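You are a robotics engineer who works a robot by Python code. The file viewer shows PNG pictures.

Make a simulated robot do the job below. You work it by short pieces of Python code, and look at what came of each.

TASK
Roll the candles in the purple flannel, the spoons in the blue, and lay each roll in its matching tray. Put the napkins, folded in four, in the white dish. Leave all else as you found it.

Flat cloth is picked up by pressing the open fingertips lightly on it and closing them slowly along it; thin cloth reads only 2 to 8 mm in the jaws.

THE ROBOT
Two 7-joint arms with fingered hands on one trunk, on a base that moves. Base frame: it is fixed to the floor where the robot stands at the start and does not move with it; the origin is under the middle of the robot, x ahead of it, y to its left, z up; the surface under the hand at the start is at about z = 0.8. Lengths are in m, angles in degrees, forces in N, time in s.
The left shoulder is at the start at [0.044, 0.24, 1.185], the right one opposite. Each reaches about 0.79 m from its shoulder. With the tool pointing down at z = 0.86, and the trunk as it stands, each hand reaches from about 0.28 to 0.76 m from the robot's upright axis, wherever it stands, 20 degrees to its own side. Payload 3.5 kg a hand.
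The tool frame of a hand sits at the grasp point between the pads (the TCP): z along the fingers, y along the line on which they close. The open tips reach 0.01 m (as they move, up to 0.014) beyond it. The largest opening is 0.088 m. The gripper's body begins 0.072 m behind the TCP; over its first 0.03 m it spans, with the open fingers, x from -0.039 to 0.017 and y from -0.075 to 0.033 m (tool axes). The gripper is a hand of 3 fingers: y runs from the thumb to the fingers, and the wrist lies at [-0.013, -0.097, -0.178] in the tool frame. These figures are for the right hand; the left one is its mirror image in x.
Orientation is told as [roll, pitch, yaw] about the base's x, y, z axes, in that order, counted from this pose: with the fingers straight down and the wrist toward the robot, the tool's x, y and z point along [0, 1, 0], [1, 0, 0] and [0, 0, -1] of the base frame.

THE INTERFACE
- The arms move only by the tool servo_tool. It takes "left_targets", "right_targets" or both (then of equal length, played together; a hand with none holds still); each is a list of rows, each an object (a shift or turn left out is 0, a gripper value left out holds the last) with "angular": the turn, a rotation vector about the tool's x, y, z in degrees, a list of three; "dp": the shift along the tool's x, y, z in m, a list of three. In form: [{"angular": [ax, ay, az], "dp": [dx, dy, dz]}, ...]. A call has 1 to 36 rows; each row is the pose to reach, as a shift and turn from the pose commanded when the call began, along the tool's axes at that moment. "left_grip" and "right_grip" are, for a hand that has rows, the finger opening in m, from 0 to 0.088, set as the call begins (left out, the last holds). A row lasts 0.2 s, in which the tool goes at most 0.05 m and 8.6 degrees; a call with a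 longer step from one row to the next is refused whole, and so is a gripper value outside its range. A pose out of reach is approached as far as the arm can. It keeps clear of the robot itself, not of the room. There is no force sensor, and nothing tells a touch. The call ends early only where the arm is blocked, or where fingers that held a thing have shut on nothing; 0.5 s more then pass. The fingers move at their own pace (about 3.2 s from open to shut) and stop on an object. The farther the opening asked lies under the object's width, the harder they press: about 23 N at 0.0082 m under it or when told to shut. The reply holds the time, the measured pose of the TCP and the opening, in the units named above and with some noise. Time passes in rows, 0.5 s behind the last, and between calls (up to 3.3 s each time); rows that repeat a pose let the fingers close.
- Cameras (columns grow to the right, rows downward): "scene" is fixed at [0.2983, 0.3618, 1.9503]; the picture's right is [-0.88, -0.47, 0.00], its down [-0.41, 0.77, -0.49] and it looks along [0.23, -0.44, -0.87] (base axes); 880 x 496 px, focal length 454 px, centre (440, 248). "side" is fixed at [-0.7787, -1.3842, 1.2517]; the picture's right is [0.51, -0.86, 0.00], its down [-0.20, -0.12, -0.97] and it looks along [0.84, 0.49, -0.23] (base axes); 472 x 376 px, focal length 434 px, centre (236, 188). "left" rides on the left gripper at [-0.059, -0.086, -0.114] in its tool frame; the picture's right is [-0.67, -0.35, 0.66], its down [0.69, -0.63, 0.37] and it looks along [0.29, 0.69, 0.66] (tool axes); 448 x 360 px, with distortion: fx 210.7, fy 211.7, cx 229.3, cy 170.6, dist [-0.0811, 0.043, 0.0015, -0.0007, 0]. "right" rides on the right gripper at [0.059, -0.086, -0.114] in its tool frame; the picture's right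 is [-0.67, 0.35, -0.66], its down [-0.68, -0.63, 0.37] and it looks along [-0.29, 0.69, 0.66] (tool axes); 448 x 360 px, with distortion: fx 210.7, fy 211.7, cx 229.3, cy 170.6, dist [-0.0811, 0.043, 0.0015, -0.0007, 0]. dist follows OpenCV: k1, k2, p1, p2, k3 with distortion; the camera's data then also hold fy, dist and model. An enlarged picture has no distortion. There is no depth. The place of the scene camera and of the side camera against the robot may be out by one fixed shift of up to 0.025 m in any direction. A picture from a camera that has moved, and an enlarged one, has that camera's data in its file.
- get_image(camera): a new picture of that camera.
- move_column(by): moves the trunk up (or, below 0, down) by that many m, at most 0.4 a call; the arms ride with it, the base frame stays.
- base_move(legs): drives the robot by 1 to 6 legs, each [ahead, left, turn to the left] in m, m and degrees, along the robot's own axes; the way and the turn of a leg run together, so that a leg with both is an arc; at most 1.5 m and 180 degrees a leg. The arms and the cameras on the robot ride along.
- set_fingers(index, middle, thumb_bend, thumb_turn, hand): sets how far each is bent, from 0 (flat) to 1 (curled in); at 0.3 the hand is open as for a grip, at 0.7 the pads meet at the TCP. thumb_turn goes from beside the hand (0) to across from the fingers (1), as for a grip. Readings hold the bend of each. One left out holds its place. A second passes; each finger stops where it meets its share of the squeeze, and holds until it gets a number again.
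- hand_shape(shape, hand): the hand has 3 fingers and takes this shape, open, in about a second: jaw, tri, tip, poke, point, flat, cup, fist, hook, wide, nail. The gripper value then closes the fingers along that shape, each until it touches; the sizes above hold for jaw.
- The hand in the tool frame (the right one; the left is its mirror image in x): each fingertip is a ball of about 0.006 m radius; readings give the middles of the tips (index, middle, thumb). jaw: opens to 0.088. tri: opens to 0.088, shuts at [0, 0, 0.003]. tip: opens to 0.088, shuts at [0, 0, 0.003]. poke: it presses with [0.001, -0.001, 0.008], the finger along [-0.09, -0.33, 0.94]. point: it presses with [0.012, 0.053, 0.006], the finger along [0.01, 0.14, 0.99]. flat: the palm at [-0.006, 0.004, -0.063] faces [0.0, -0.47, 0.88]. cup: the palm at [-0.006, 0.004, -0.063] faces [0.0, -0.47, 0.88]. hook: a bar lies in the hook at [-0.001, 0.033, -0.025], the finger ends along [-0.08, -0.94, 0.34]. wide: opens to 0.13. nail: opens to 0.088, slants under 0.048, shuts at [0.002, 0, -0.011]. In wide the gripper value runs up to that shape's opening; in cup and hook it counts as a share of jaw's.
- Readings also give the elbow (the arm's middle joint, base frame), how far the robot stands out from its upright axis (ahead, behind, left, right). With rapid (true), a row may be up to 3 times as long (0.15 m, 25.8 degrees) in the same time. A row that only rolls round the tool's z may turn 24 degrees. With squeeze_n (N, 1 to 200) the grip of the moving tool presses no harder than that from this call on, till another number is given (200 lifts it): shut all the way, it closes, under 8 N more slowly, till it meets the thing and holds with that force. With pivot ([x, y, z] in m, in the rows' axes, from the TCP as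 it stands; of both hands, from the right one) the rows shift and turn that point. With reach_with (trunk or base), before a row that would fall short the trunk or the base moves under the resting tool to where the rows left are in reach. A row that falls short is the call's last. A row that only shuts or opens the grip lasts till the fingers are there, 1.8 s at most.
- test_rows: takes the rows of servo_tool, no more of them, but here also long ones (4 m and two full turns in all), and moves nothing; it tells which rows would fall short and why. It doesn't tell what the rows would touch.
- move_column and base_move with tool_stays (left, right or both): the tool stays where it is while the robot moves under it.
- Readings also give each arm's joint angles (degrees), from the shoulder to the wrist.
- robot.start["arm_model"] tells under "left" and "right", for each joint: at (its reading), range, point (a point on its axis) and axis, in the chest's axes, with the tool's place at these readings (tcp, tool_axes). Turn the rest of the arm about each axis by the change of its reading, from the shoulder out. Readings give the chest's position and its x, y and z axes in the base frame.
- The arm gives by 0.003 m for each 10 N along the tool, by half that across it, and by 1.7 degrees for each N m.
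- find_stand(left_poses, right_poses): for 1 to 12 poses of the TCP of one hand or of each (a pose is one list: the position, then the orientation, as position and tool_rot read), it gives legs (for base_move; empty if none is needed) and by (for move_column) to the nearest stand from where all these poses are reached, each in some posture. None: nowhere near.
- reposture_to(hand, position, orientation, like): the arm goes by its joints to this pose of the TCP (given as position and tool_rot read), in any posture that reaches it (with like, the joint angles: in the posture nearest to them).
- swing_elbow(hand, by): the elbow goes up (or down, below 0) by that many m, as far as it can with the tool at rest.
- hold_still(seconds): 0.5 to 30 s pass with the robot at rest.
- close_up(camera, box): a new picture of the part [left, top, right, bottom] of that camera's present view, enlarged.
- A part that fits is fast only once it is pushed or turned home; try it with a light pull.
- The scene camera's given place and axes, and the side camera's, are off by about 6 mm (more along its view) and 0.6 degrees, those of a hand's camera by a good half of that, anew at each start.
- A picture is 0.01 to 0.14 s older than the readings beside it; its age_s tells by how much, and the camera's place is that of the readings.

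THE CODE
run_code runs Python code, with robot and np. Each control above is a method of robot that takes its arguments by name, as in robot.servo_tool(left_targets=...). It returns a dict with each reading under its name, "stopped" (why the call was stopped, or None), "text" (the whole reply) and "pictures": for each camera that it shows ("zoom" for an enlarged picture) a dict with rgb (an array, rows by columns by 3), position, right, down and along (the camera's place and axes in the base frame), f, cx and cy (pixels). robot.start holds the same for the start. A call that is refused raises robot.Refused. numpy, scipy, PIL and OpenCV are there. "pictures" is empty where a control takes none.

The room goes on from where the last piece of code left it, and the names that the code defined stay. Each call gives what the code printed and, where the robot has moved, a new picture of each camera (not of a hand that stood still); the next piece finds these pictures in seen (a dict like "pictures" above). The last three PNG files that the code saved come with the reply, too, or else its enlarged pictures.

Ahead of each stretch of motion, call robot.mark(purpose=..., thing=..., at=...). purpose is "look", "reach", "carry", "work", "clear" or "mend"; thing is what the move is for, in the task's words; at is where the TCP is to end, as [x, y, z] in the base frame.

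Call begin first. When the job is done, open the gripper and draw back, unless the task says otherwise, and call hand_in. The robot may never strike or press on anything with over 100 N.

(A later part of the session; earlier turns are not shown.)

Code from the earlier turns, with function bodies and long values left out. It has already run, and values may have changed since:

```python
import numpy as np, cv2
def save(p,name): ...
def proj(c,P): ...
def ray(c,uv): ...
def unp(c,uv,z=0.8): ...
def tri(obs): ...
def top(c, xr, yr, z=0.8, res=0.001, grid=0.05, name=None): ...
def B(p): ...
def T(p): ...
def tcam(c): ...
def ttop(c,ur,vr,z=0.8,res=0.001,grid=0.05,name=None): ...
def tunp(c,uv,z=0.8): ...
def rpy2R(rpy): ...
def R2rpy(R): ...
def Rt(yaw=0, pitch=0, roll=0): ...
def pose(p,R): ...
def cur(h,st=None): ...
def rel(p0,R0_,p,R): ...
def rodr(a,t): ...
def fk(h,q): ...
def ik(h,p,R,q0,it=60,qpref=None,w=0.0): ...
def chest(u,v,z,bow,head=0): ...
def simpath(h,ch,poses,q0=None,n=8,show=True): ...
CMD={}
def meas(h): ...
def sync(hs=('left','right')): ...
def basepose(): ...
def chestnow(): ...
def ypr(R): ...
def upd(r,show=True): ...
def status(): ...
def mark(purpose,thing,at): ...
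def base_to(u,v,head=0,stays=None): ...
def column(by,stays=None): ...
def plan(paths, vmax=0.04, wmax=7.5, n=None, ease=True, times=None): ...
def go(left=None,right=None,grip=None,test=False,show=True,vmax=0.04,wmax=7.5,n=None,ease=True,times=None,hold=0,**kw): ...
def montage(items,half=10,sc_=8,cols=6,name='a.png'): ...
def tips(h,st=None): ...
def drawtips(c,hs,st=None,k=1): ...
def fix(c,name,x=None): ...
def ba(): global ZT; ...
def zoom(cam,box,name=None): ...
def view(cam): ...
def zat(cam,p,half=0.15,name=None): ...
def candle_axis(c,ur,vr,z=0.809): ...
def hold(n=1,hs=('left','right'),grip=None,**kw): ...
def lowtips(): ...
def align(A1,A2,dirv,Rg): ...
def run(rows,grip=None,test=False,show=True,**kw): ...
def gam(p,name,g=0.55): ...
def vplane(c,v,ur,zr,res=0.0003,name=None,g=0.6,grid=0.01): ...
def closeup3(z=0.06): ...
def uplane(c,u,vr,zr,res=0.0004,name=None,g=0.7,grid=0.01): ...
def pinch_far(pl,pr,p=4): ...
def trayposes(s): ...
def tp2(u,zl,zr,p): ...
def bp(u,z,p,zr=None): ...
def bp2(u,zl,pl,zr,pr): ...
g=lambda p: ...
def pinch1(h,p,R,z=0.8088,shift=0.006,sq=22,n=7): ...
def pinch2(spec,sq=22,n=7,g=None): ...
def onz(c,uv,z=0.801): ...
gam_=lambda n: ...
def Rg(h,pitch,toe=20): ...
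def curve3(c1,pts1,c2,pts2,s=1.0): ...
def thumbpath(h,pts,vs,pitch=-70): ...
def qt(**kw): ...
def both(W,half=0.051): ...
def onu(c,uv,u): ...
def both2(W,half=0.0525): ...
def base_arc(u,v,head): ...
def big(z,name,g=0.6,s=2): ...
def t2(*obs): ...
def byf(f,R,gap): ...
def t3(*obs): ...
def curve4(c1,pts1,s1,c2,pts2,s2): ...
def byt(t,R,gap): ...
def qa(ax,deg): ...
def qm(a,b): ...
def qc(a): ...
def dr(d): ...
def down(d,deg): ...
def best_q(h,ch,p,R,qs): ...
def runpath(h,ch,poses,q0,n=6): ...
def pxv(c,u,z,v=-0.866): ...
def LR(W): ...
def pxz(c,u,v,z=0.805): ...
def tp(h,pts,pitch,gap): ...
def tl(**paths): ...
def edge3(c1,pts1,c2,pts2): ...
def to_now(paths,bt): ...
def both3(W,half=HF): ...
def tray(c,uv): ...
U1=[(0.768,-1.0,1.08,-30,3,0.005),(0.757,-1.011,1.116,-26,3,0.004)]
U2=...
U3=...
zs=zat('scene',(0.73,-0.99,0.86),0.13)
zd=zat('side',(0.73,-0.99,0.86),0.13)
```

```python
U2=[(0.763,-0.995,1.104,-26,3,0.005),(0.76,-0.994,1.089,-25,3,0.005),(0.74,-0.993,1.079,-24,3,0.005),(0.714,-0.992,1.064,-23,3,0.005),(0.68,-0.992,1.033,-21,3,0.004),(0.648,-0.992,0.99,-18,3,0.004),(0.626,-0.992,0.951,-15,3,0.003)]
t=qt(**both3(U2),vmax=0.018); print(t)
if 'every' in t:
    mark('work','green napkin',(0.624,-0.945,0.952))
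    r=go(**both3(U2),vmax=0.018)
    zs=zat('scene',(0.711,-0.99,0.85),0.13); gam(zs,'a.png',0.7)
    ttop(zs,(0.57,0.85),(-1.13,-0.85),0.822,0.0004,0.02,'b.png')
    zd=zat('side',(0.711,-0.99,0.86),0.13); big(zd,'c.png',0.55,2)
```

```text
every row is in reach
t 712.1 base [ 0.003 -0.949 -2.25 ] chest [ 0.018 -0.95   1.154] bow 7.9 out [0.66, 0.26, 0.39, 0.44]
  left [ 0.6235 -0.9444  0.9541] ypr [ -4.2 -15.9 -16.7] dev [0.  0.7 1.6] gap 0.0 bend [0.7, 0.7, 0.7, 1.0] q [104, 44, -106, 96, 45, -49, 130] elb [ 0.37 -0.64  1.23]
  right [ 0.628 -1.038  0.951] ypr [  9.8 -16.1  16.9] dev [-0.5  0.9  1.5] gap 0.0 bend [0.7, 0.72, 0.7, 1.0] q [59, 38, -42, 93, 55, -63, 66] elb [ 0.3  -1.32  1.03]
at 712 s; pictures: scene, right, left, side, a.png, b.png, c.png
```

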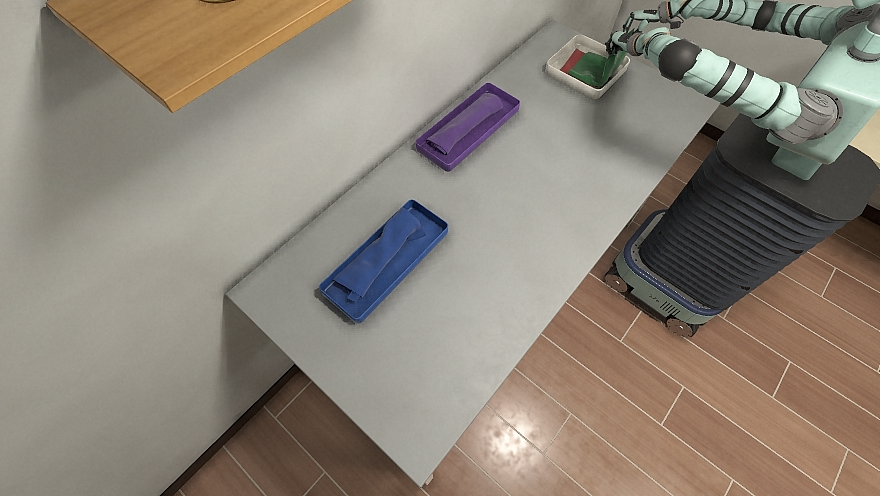

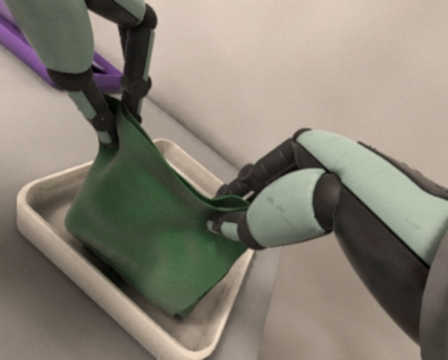

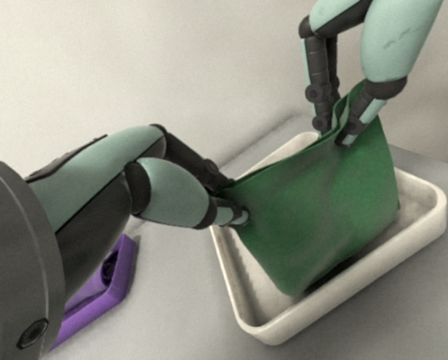

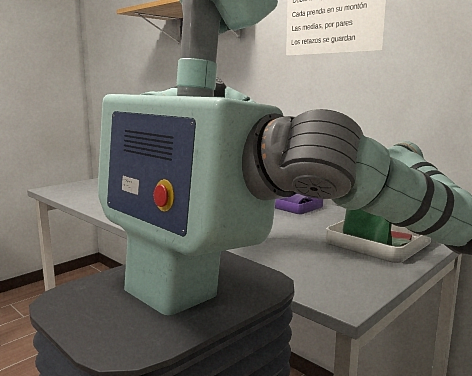

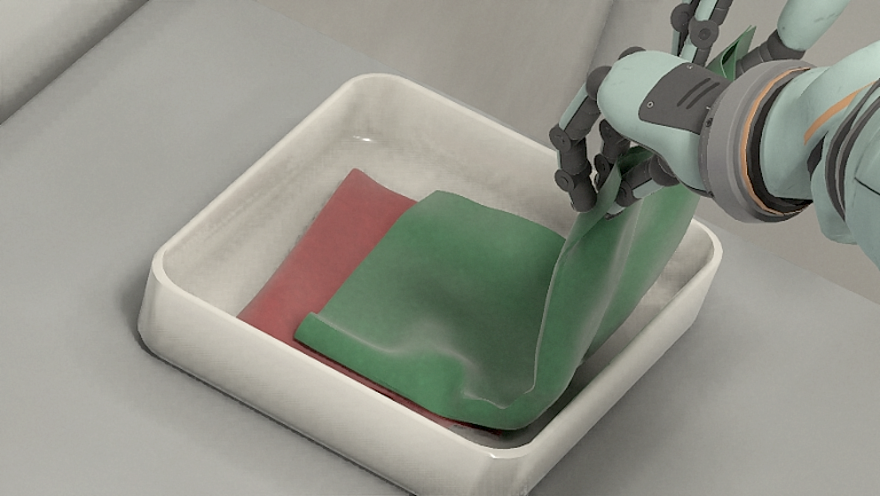

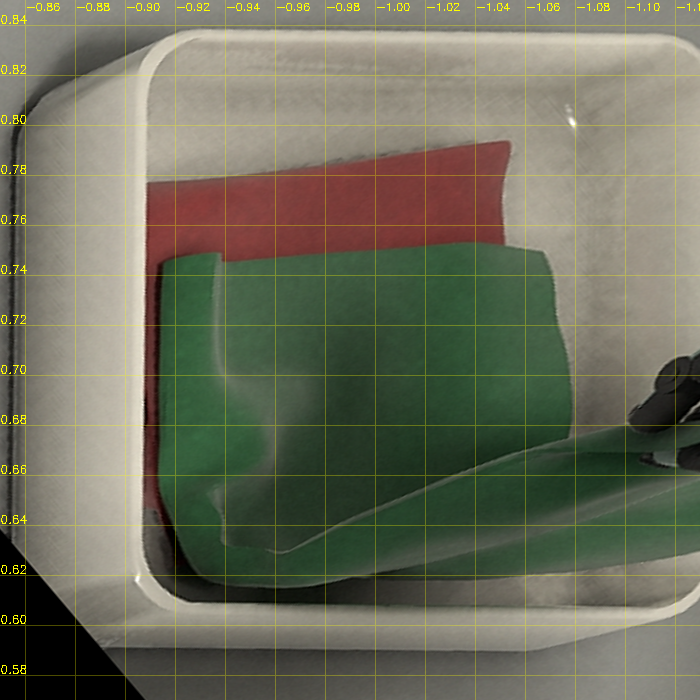

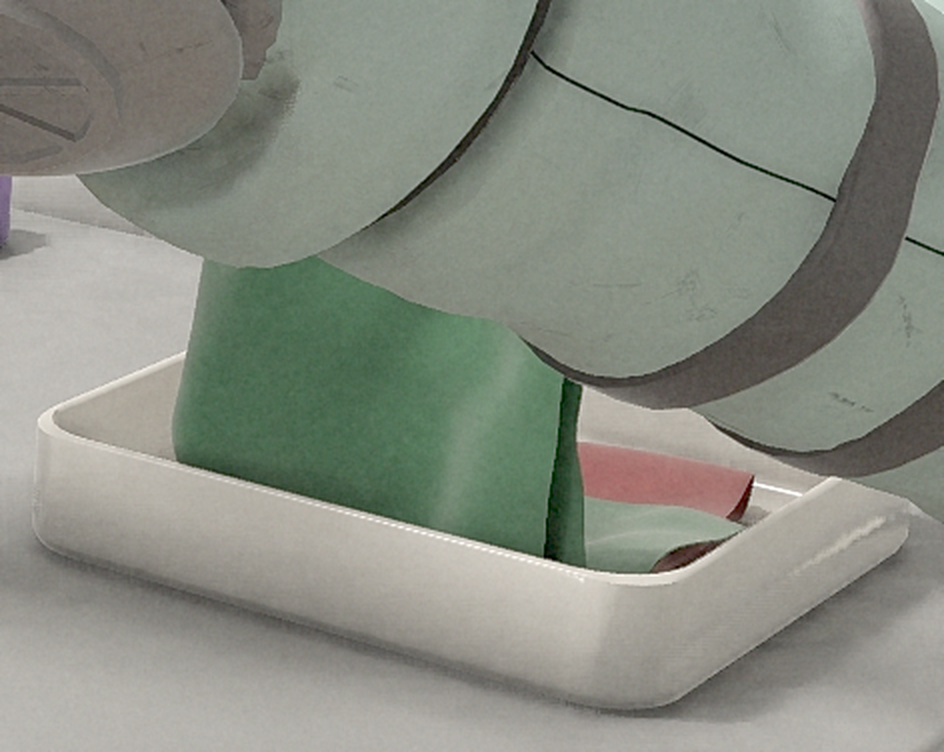

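```python
zd3=zoom('side',[380,222,425,258]); big(zd3,'a.png',0.5,2)
zs3=zoom('scene',[565,45,625,92]); gam(zs3,'b.png',0.55)
zr=zoom('right',[120,200,270,345]); big(zr,'c.png',0.5,2)
```

```text
at 712 s; pictures: a.png, b.png, c.png
```

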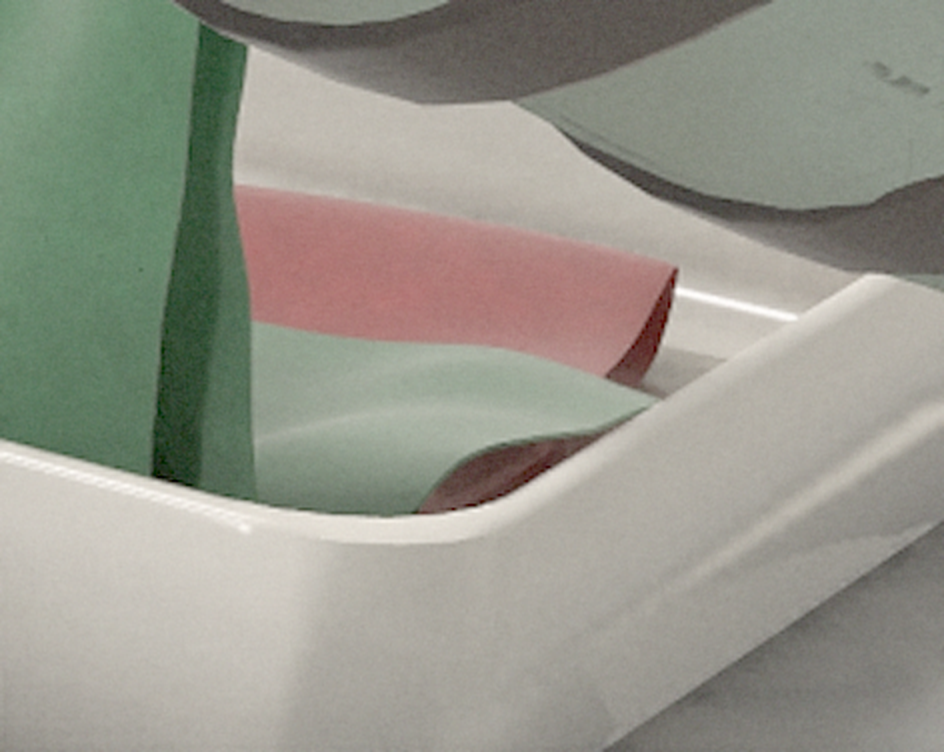

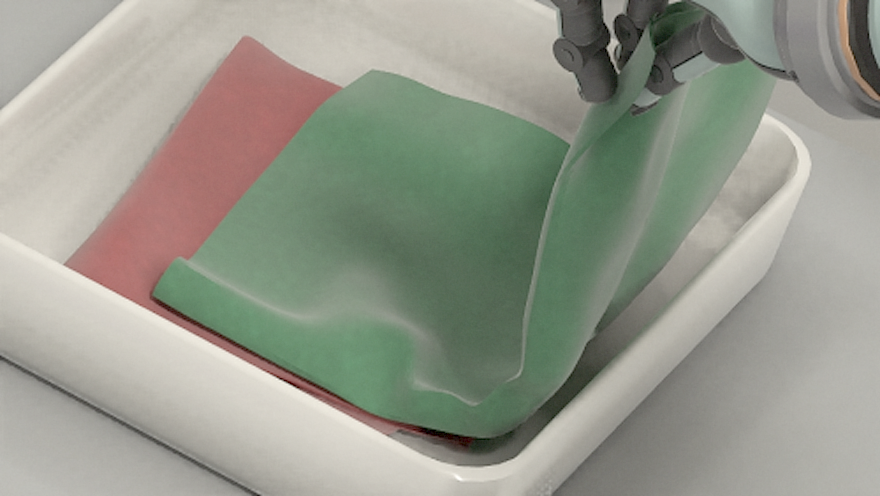

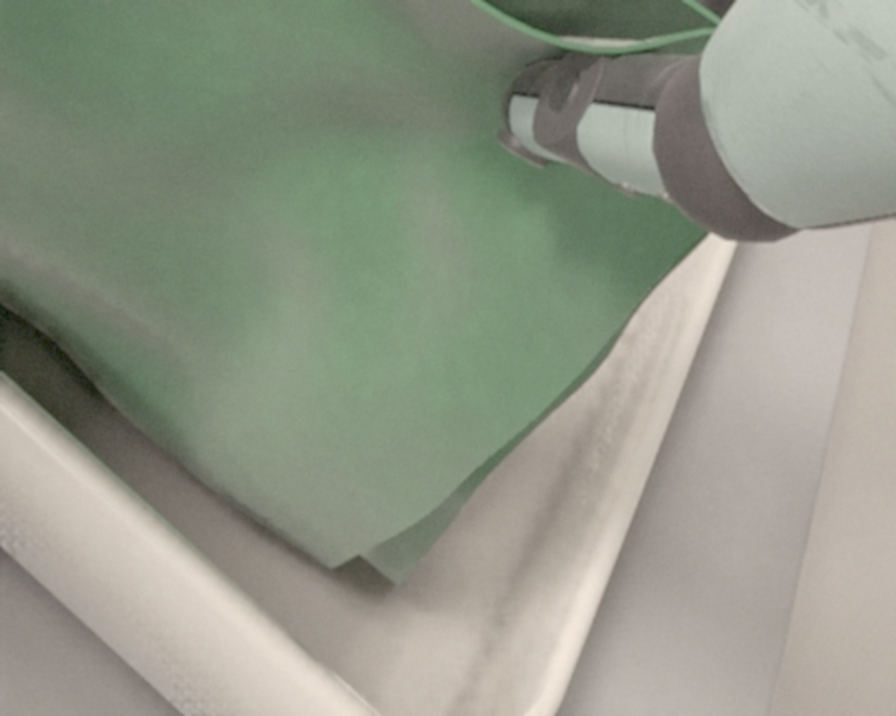

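```python
U3=[(0.656,-0.991,0.937,-13,2,0.003),(0.686,-0.989,0.91,-12,0,0.002),(0.706,-0.987,0.879,-11,-1,0.002),(0.715,-0.986,0.851,-10,-2,0.003)]
LV=[(0.735,-0.986,0.858,-16,-2,0.003),(0.75,-0.986,0.885,-24,-2,0),(0.74,-0.986,0.95,-30,-2,0)]
t=qt(**both3(U3),vmax=0.018); print(t, tl(**both3(U3+LV)).split('\n')[0][:200])
if 'every' in t:
    mark('work','green napkin',(0.717,-0.939,0.852))
    r=go(**both3(U3),vmax=0.018)
    zs=zat('scene',(0.711,-0.99,0.85),0.12); gam(zs,'a.png',0.7)
    cr=view('right'); big(cr,'b.png',0.55,2)
    zd=zat('side',(0.711,-0.99,0.86),0.13); big(zd,'c.png',0.55,2)
```

```text
every row is in reach every row is in reach
t 714.4 base [ 0.003 -0.949 -2.25 ] chest [ 0.018 -0.95   1.154] bow 7.9 out [0.75, 0.26, 0.3, 0.35]
  left [ 0.7194 -0.9392  0.8543] ypr [ -8.6 -10.9 -17.6] dev [ 2.8 -0.2  1.8] gap 0.0 bend [0.7, 0.7, 0.7, 1.0] q [100, 20, -133, 49, 71, -4, 97] elb [ 0.39 -0.75  1.16]
  right [ 0.7137 -1.0322  0.8506] ypr [  5.  -11.2  17.4] dev [0.4 0.8 1.1] gap 0.0 bend [0.7, 0.72, 0.7, 1.0] q [67, 22, -47, 50, 56, -43, 47] elb [ 0.33 -1.23  1.03]
at 714 s; pictures: scene, right, left, side, a.png, b.png, c.png
```

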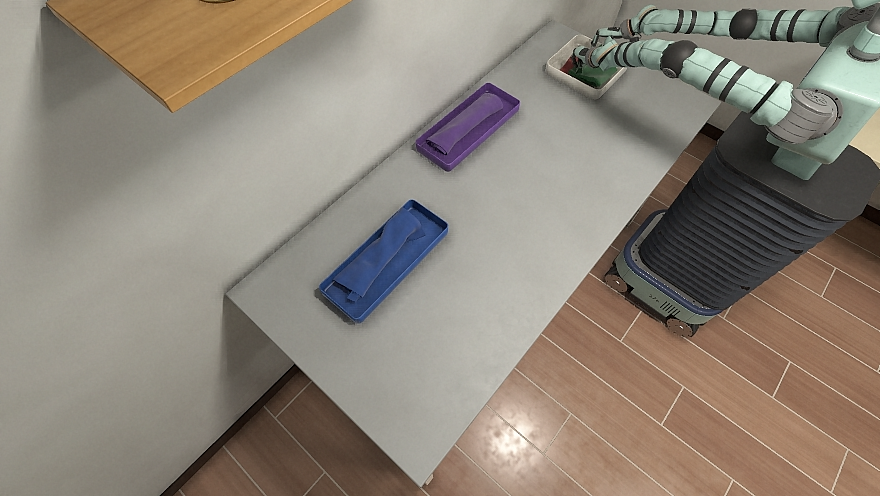

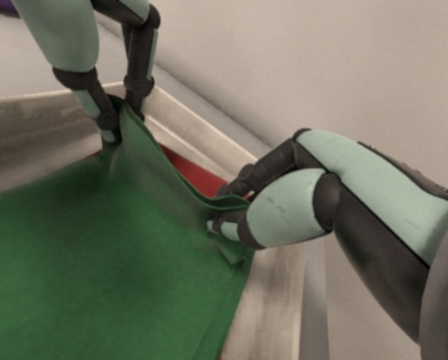

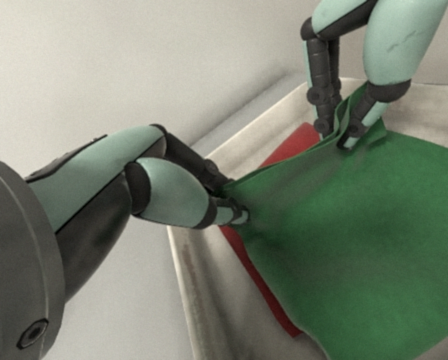

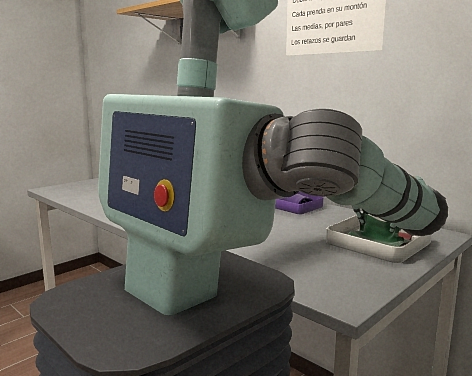

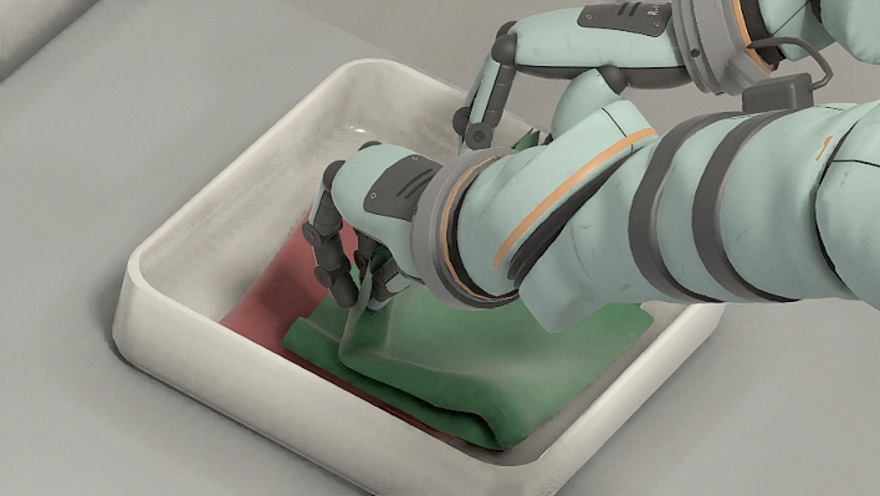

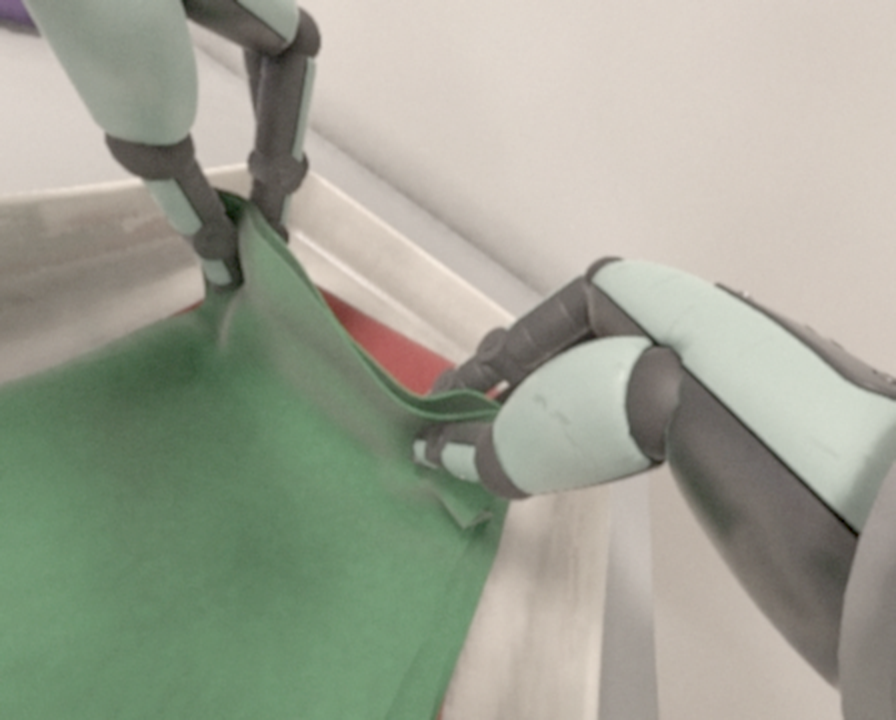

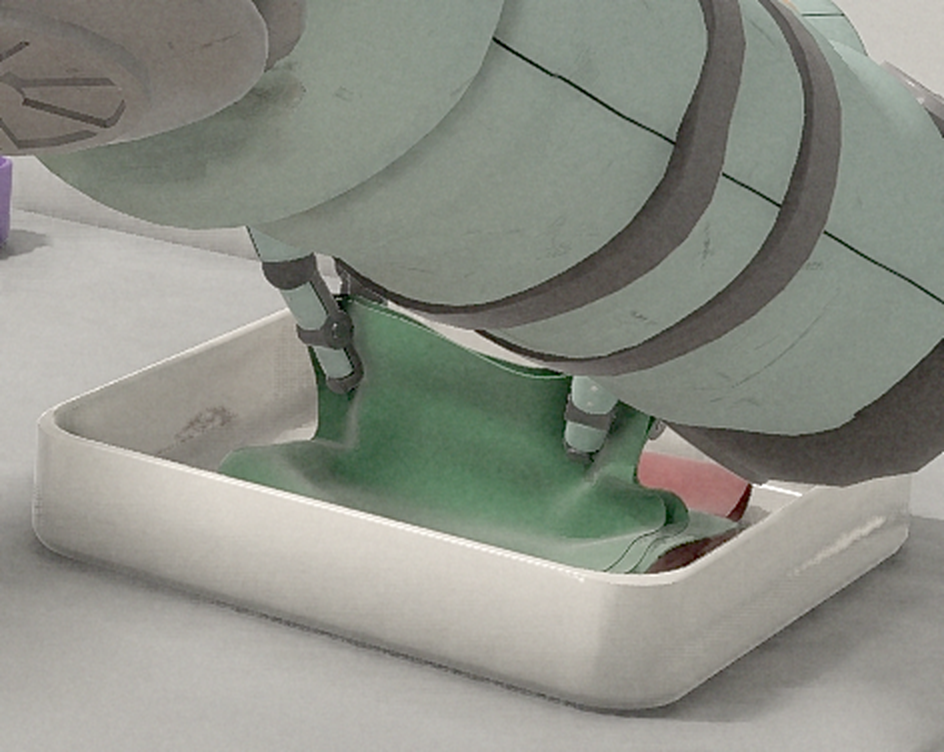

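```python
U4=[(0.723,-0.986,0.847,-11,-2,0.004),(0.728,-0.986,0.841,-12,-2,0.004)]
LV=[(0.746,-0.986,0.847,-19,-2,0.004),(0.758,-0.986,0.872,-27,-2,0.002),(0.745,-0.986,0.93,-32,-2,0)]
t=qt(**both3(U4),vmax=0.01); print(t, tl(**both3(U4+LV)).split('\n')[0][:200])
if 'every' in t:
    r=go(**both3(U4),vmax=0.01,show=False)
    mark('clear','green napkin',tuple(CMD['left'][0]))
    r=go(left=[CMD['left']],right=[CMD['right']],grip=0.024,n=1)
    cl=view('left'); big(cl,'a.png',0.55,2)
    cr=view('right'); big(cr,'b.png',0.55,2)
    zs=zat('scene',(0.711,-0.99,0.85),0.10); gam(zs,'c.png',0.7)
```

```text
every row is in reach every row is in reach
t 717.5 base [ 0.003 -0.949 -2.25 ] chest [ 0.018 -0.95   1.154] bow 7.9 out [0.78, 0.26, 0.3, 0.33]
  left [ 0.732  -0.9391  0.8442] ypr [ -8.8 -13.  -17.4] dev [ 2.4 -0.1  1.2] gap 0.0246 bend [0.59, 0.59, 0.59, 1.0] q [98, 16, -138, 42, 73, 0, 96] elb [ 0.38 -0.76  1.14]
  right [ 0.7262 -1.0326  0.8397] ypr [  5.2 -13.   17.1] dev [-0.1  0.3  0.7] gap 0.0239 bend [0.59, 0.59, 0.59, 1.0] q [68, 20, -48, 43, 57, -36, 41] elb [ 0.34 -1.22  1.03]
at 717 s; pictures: scene, right, left, side, a.png, b.png, c.png
```

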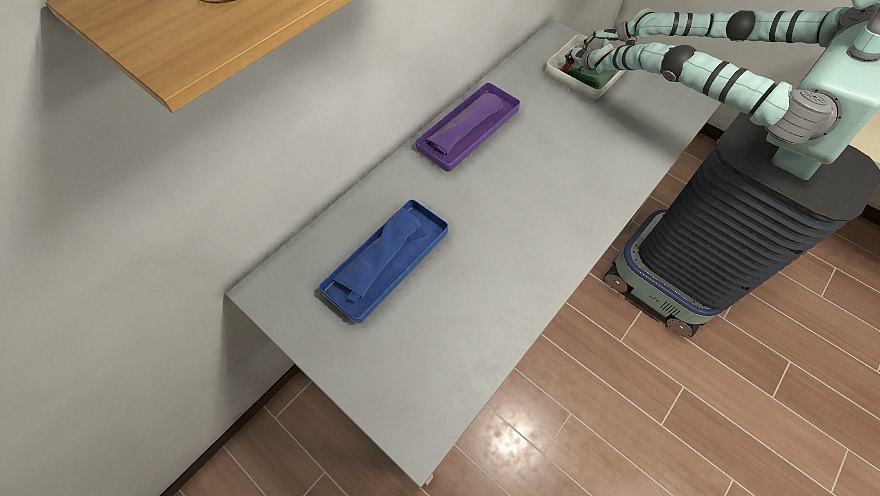

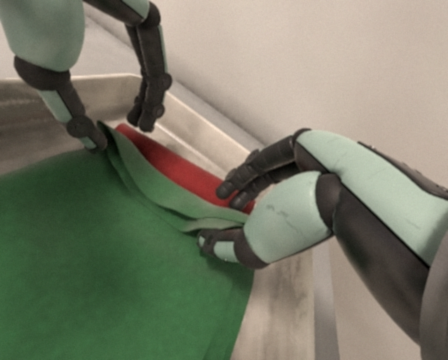

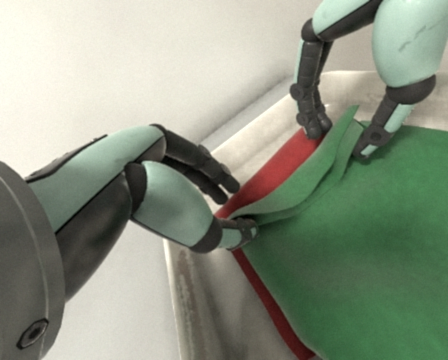

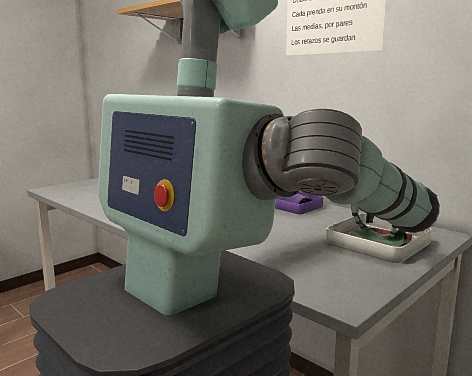

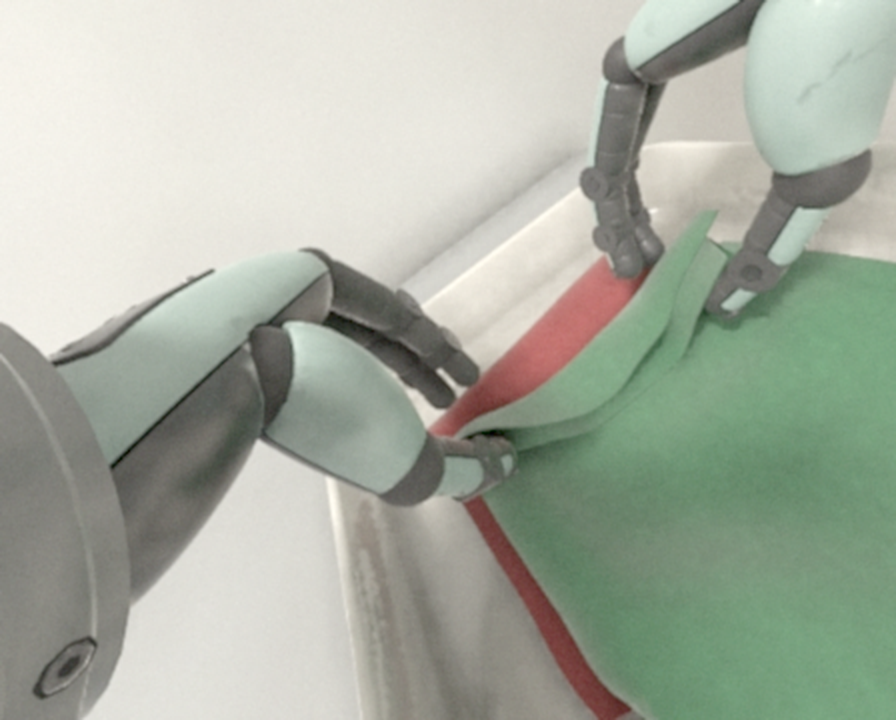

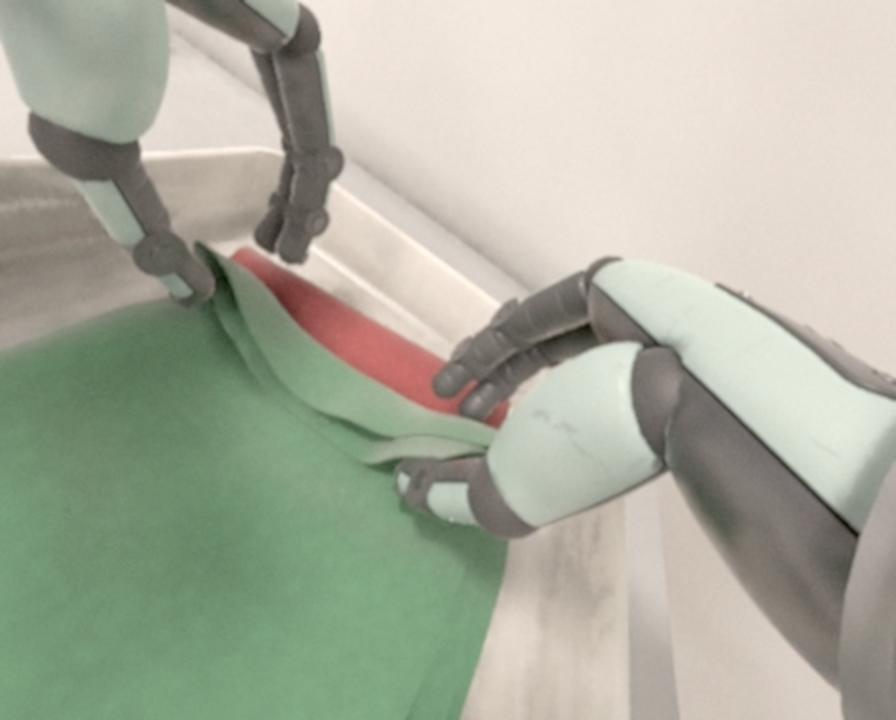

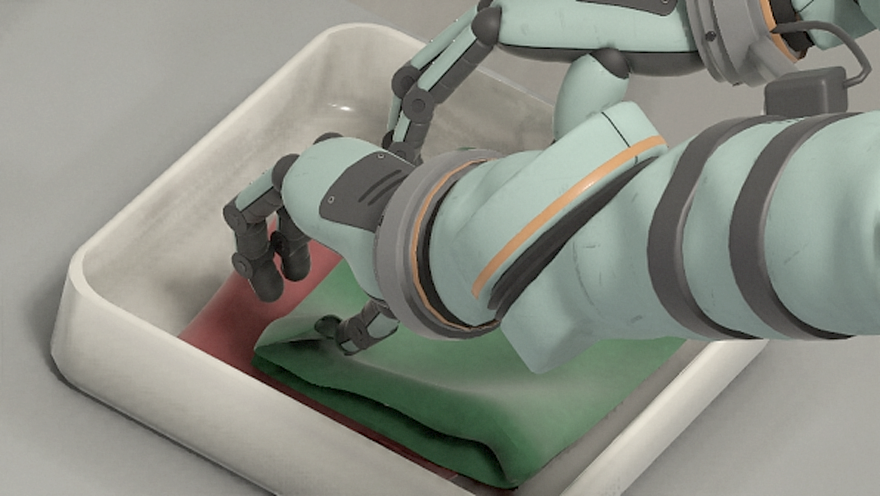

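```python
zl=zoom('left',[205,90,385,250]); big(zl,'a.png',0.5,2)
zr=zoom('right',[85,105,265,250]); big(zr,'b.png',0.5,2)
zd=zoom('side',[350,212,430,262]); big(zd,'c.png',0.5,2)
print(T(tips('left')).round(3),T(tips('right')).round(3))
print('crease-side bend',onz(zs,(253,352),0.83),'near crease',onz(zs,(512,484),0.828),onz(zs,(688,342),0.828),'flap end left',onz(zs,(316,322),0.85))
for LV in ([(0.75,-0.986,0.845,-22,-2,0.004),(0.772,-0.986,0.852,-33,-2,0.004),(0.775,-0.986,0.88,-36,-2,0.002)],
           [(0.75,-0.986,0.845,-22,-3,0.004),(0.765,-0.986,0.85,-30,-4,0.004),(0.77,-0.986,0.88,-34,-4,0.002)]):
    print(tl(**both3(LV)).split('\n')[0][:260])
```

```text
[[ 0.749 -0.947  0.847]
 [ 0.751 -0.934  0.843]
 [ 0.715 -0.937  0.836]] [[ 0.744 -1.025  0.842]
 [ 0.745 -1.039  0.839]
 [ 0.708 -1.034  0.833]]
crease-side bend [ 0.7448 -0.9115  0.83  ] near crease [ 0.6251 -0.9146  0.828 ] [ 0.6132 -1.0345  0.828 ] flap end left [ 0.7256 -0.919   0.85  ]
every row is in reach
every row is in reach
at 717 s; pictures: scene, side, a.png, b.png, c.png
```

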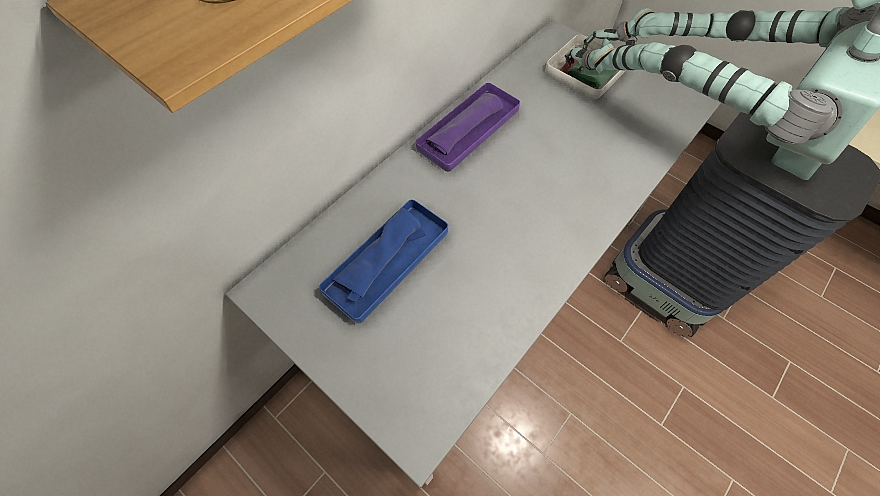

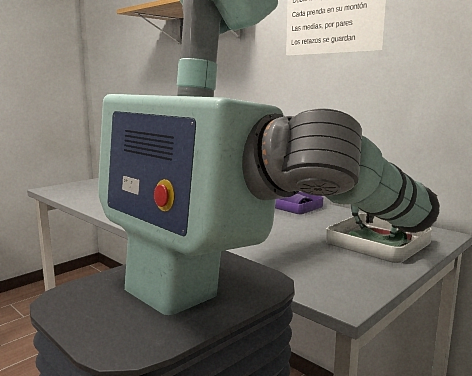

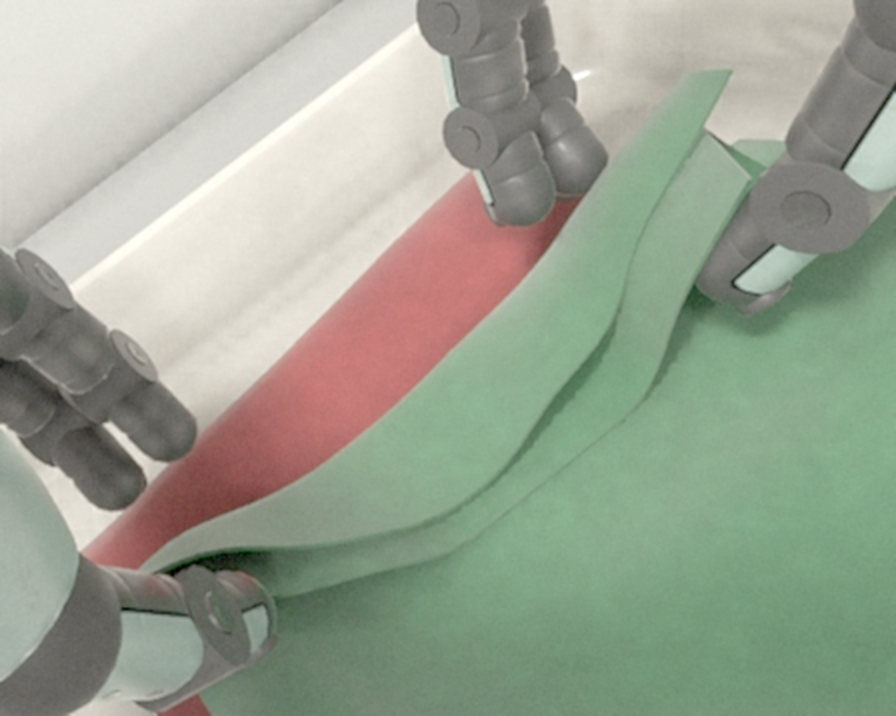

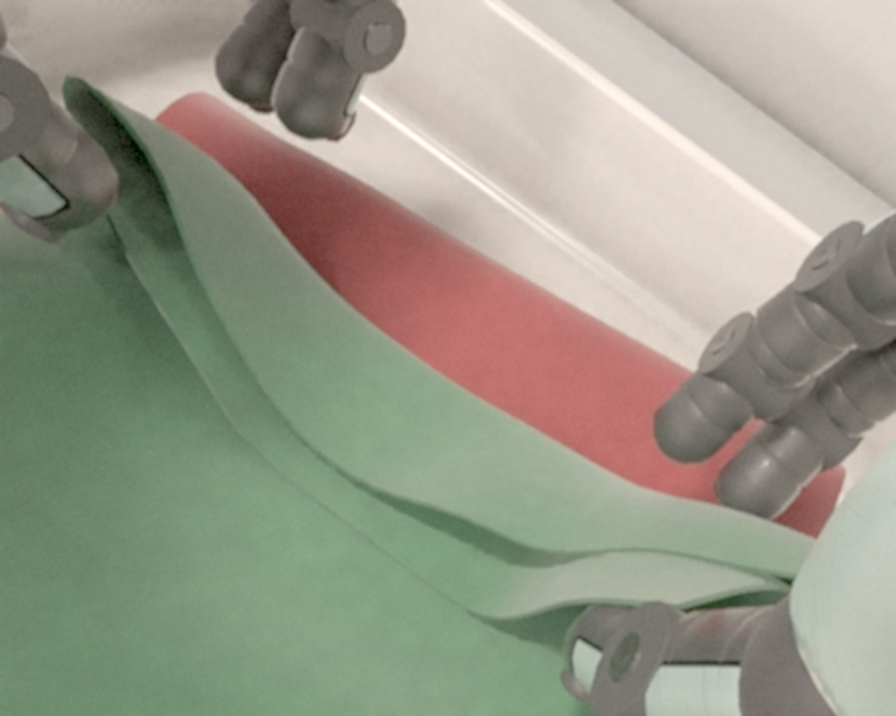

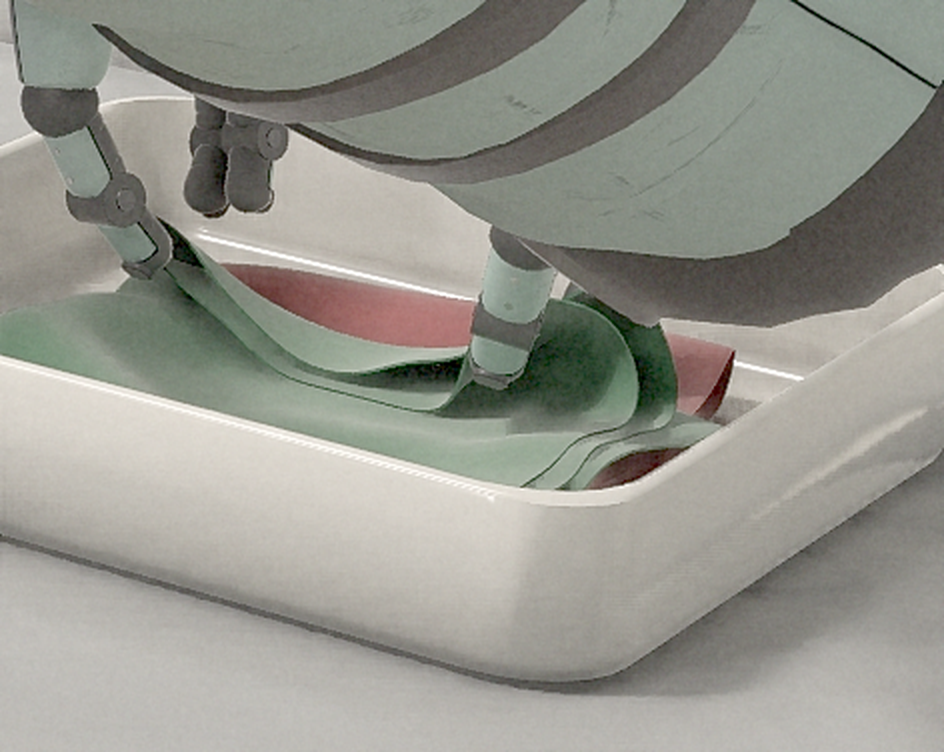

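```python
LV=[(0.751,-0.986,0.845,-22,-2,0.004),(0.773,-0.986,0.851,-33,-2,0.004)]
t=qt(**both3(LV),vmax=0.012); print(t)
if 'every' in t:
    mark('work','green napkin',(0.775,-0.939,0.853))
    r=go(**both3(LV),vmax=0.012)
    print(T(tips('left')).round(3),T(tips('right')).round(3))
    cl=view('left'); big(cl,'a.png',0.55,2)
    cr=view('right'); big(cr,'b.png',0.55,2)
    zd=zoom('side',[350,212,430,262]); big(zd,'c.png',0.5,2)
```

```text
every row is in reach
t 719.1 base [ 0.003 -0.949 -2.25 ] chest [ 0.018 -0.95   1.154] bow 7.9 out [0.81, 0.26, 0.3, 0.3]
  left [ 0.777  -0.9391  0.8529] ypr [ -9.8 -33.9 -14.6] dev [ 2.4 -0.1 -0.1] gap 0.0246 bend [0.59, 0.59, 0.59, 1.0] q [73, 11, -54, 23, -11, -4, 88] elb [ 0.36 -0.76  1.04]
  right [ 0.7728 -1.0324  0.8495] ypr [  6.  -33.9  14.5] dev [1.4 0.6 0.5] gap 0.0237 bend [0.59, 0.58, 0.59, 1.0] q [71, 11, -47, 23, 33, -2, 36] elb [ 0.34 -1.17  1.03]
[[ 0.792 -0.947  0.862]
 [ 0.796 -0.934  0.859]
 [ 0.764 -0.938  0.839]] [[ 0.789 -1.025  0.858]
 [ 0.792 -1.038  0.856]
 [ 0.759 -1.033  0.838]]
at 719 s; pictures: scene, right, left, side, a.png, b.png, c.png
```

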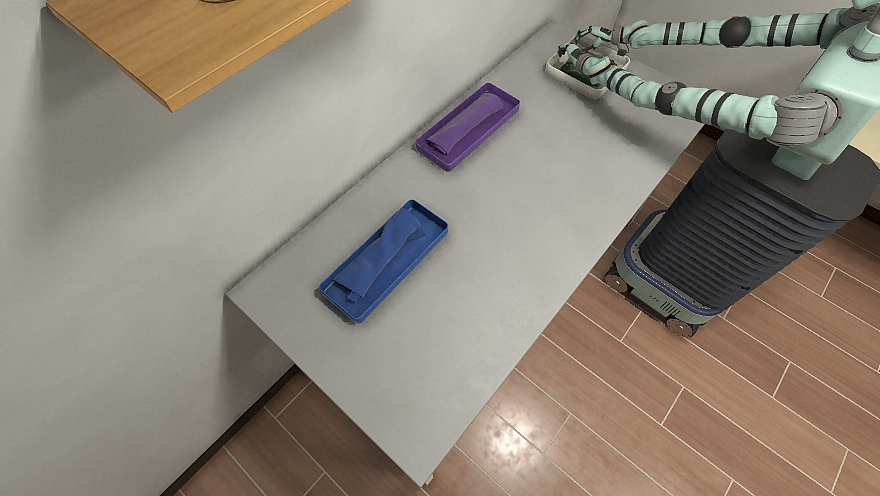

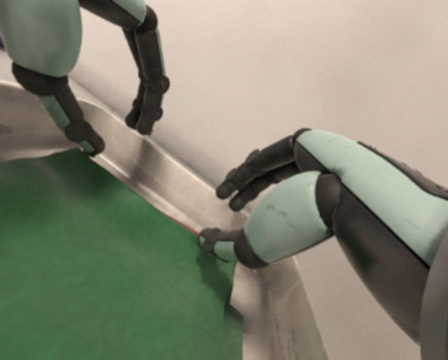

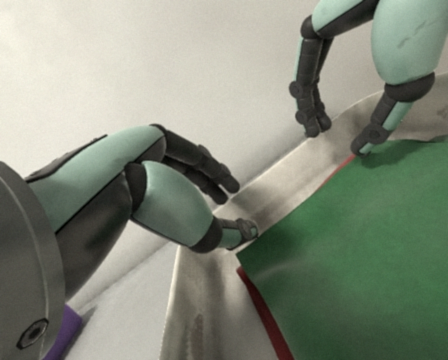

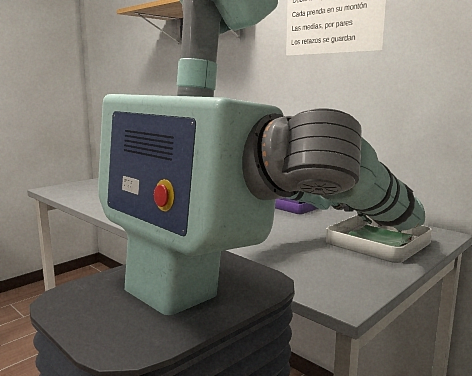

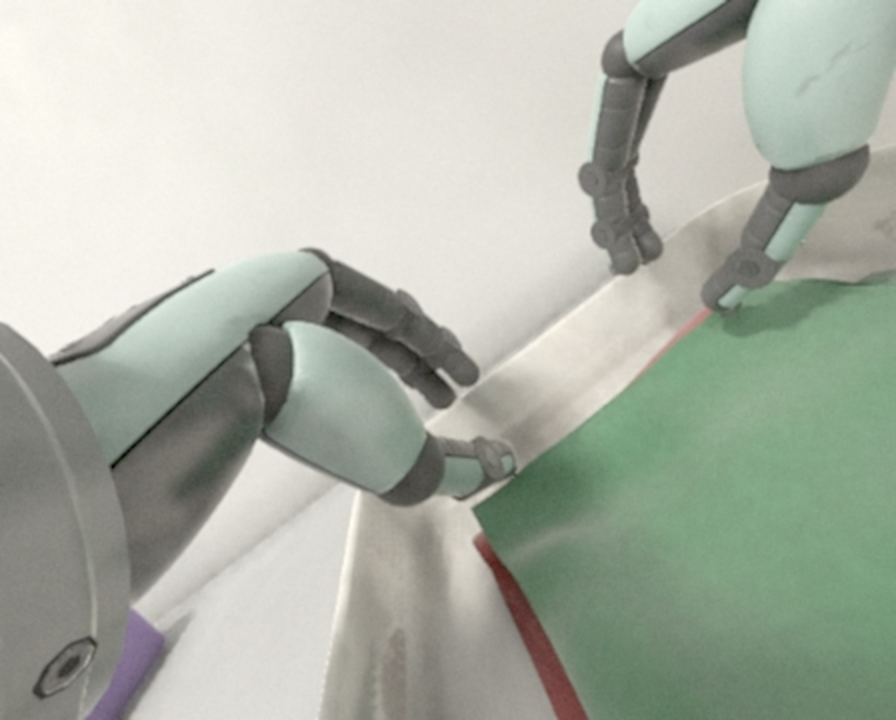

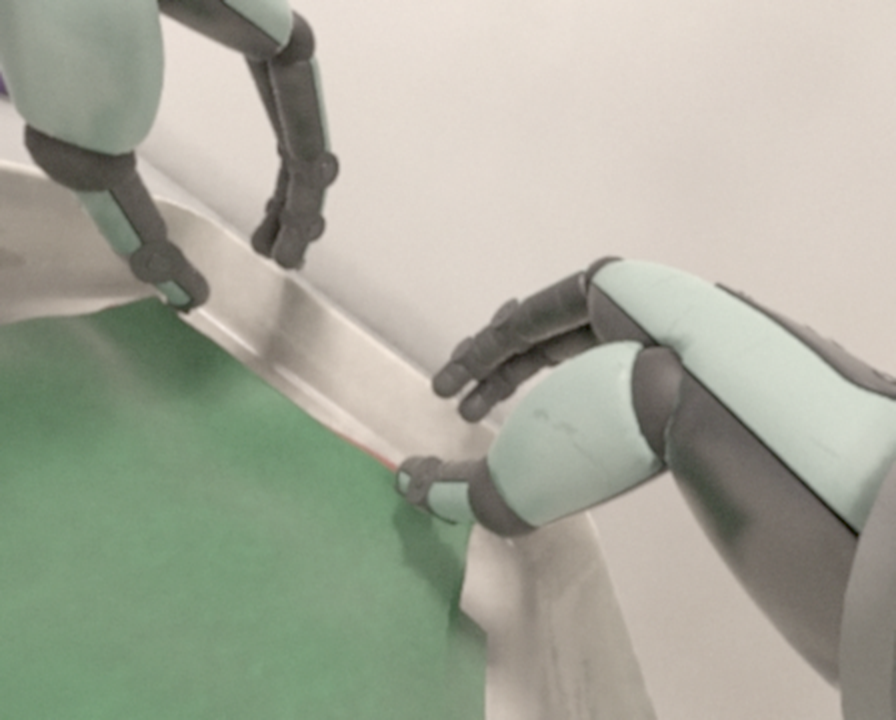

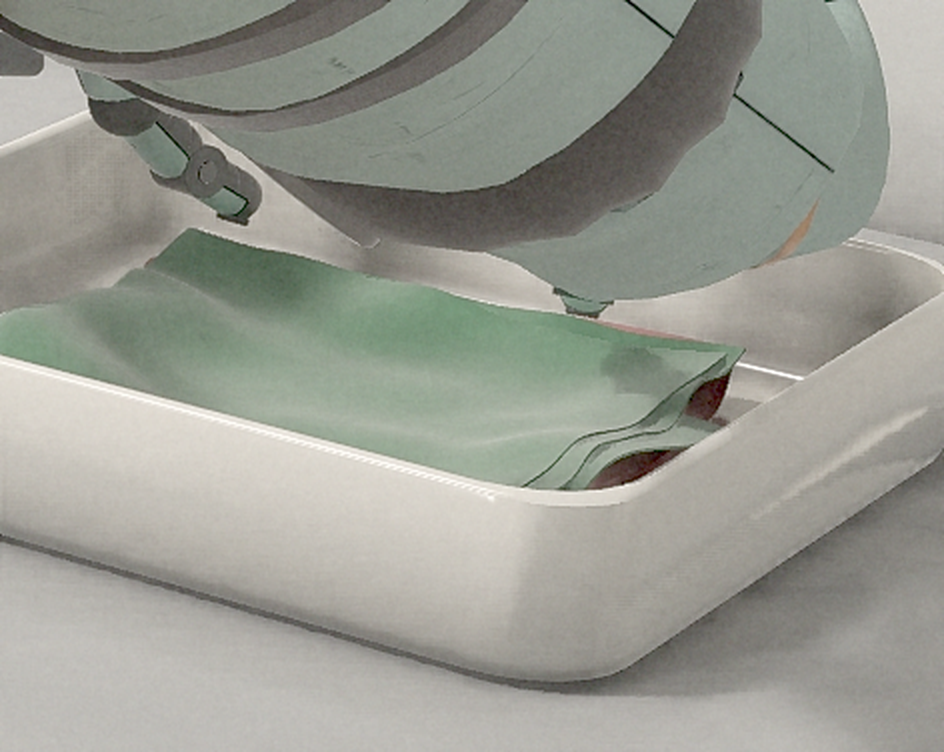

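```python
L=[((0.768,-0.937,0.885),Rg('left',-33)),((0.70,-0.90,0.96),Rg('left',-32)),((0.50,-0.80,1.0),Rg('left',-30))]
Rr=[((0.765,-1.035,0.882),Rg('right',-33)),((0.70,-1.06,0.96),Rg('right',-32)),((0.50,-1.10,1.0),Rg('right',-30))]
t=qt(left=L,right=Rr,vmax=0.04); print(t)
if 'every' in t:
    mark('clear','green napkin',(0.50,-0.80,1.0))
    r=go(left=L,right=Rr,vmax=0.04,grip=0.088)
    zs=zat('scene',(0.711,-0.99,0.83),0.11); gam(zs,'a.png',0.7)
    ttop(zs,(0.57,0.85),(-1.13,-0.85),0.826,0.0004,0.02,'b.png')
    zd=zoom('side',[325,205,435,270]); big(zd,'c.png',0.5,2)
```

```text
every row is in reach
t 722.3 base [ 0.003 -0.949 -2.25 ] chest [ 0.016 -0.95   1.155] bow 7.7 out [0.56, 0.26, 0.57, 0.47]
  left [ 0.4992 -0.7992  1.0016] ypr [ -7.4 -31.2 -15.1] dev [-0.8  0.8  1.6] gap 0.0882 bend [0.3, 0.3, 0.33, 0.97] q [55, 79, -58, 138, 26, -63, 114] elb [ 0.23 -0.45  1.14]
  right [ 0.4983 -1.0989  1.0011] ypr [  8.  -31.   14.8] dev [-1.7  1.1  1.1] gap 0.0813 bend [0.31, 0.3, 0.35, 0.97] q [29, 37, -17, 133, 44, -79, 65] elb [ 0.18 -1.36  0.93]
at 725 s; pictures: scene, right, left, side, a.png, b.png, c.png
```

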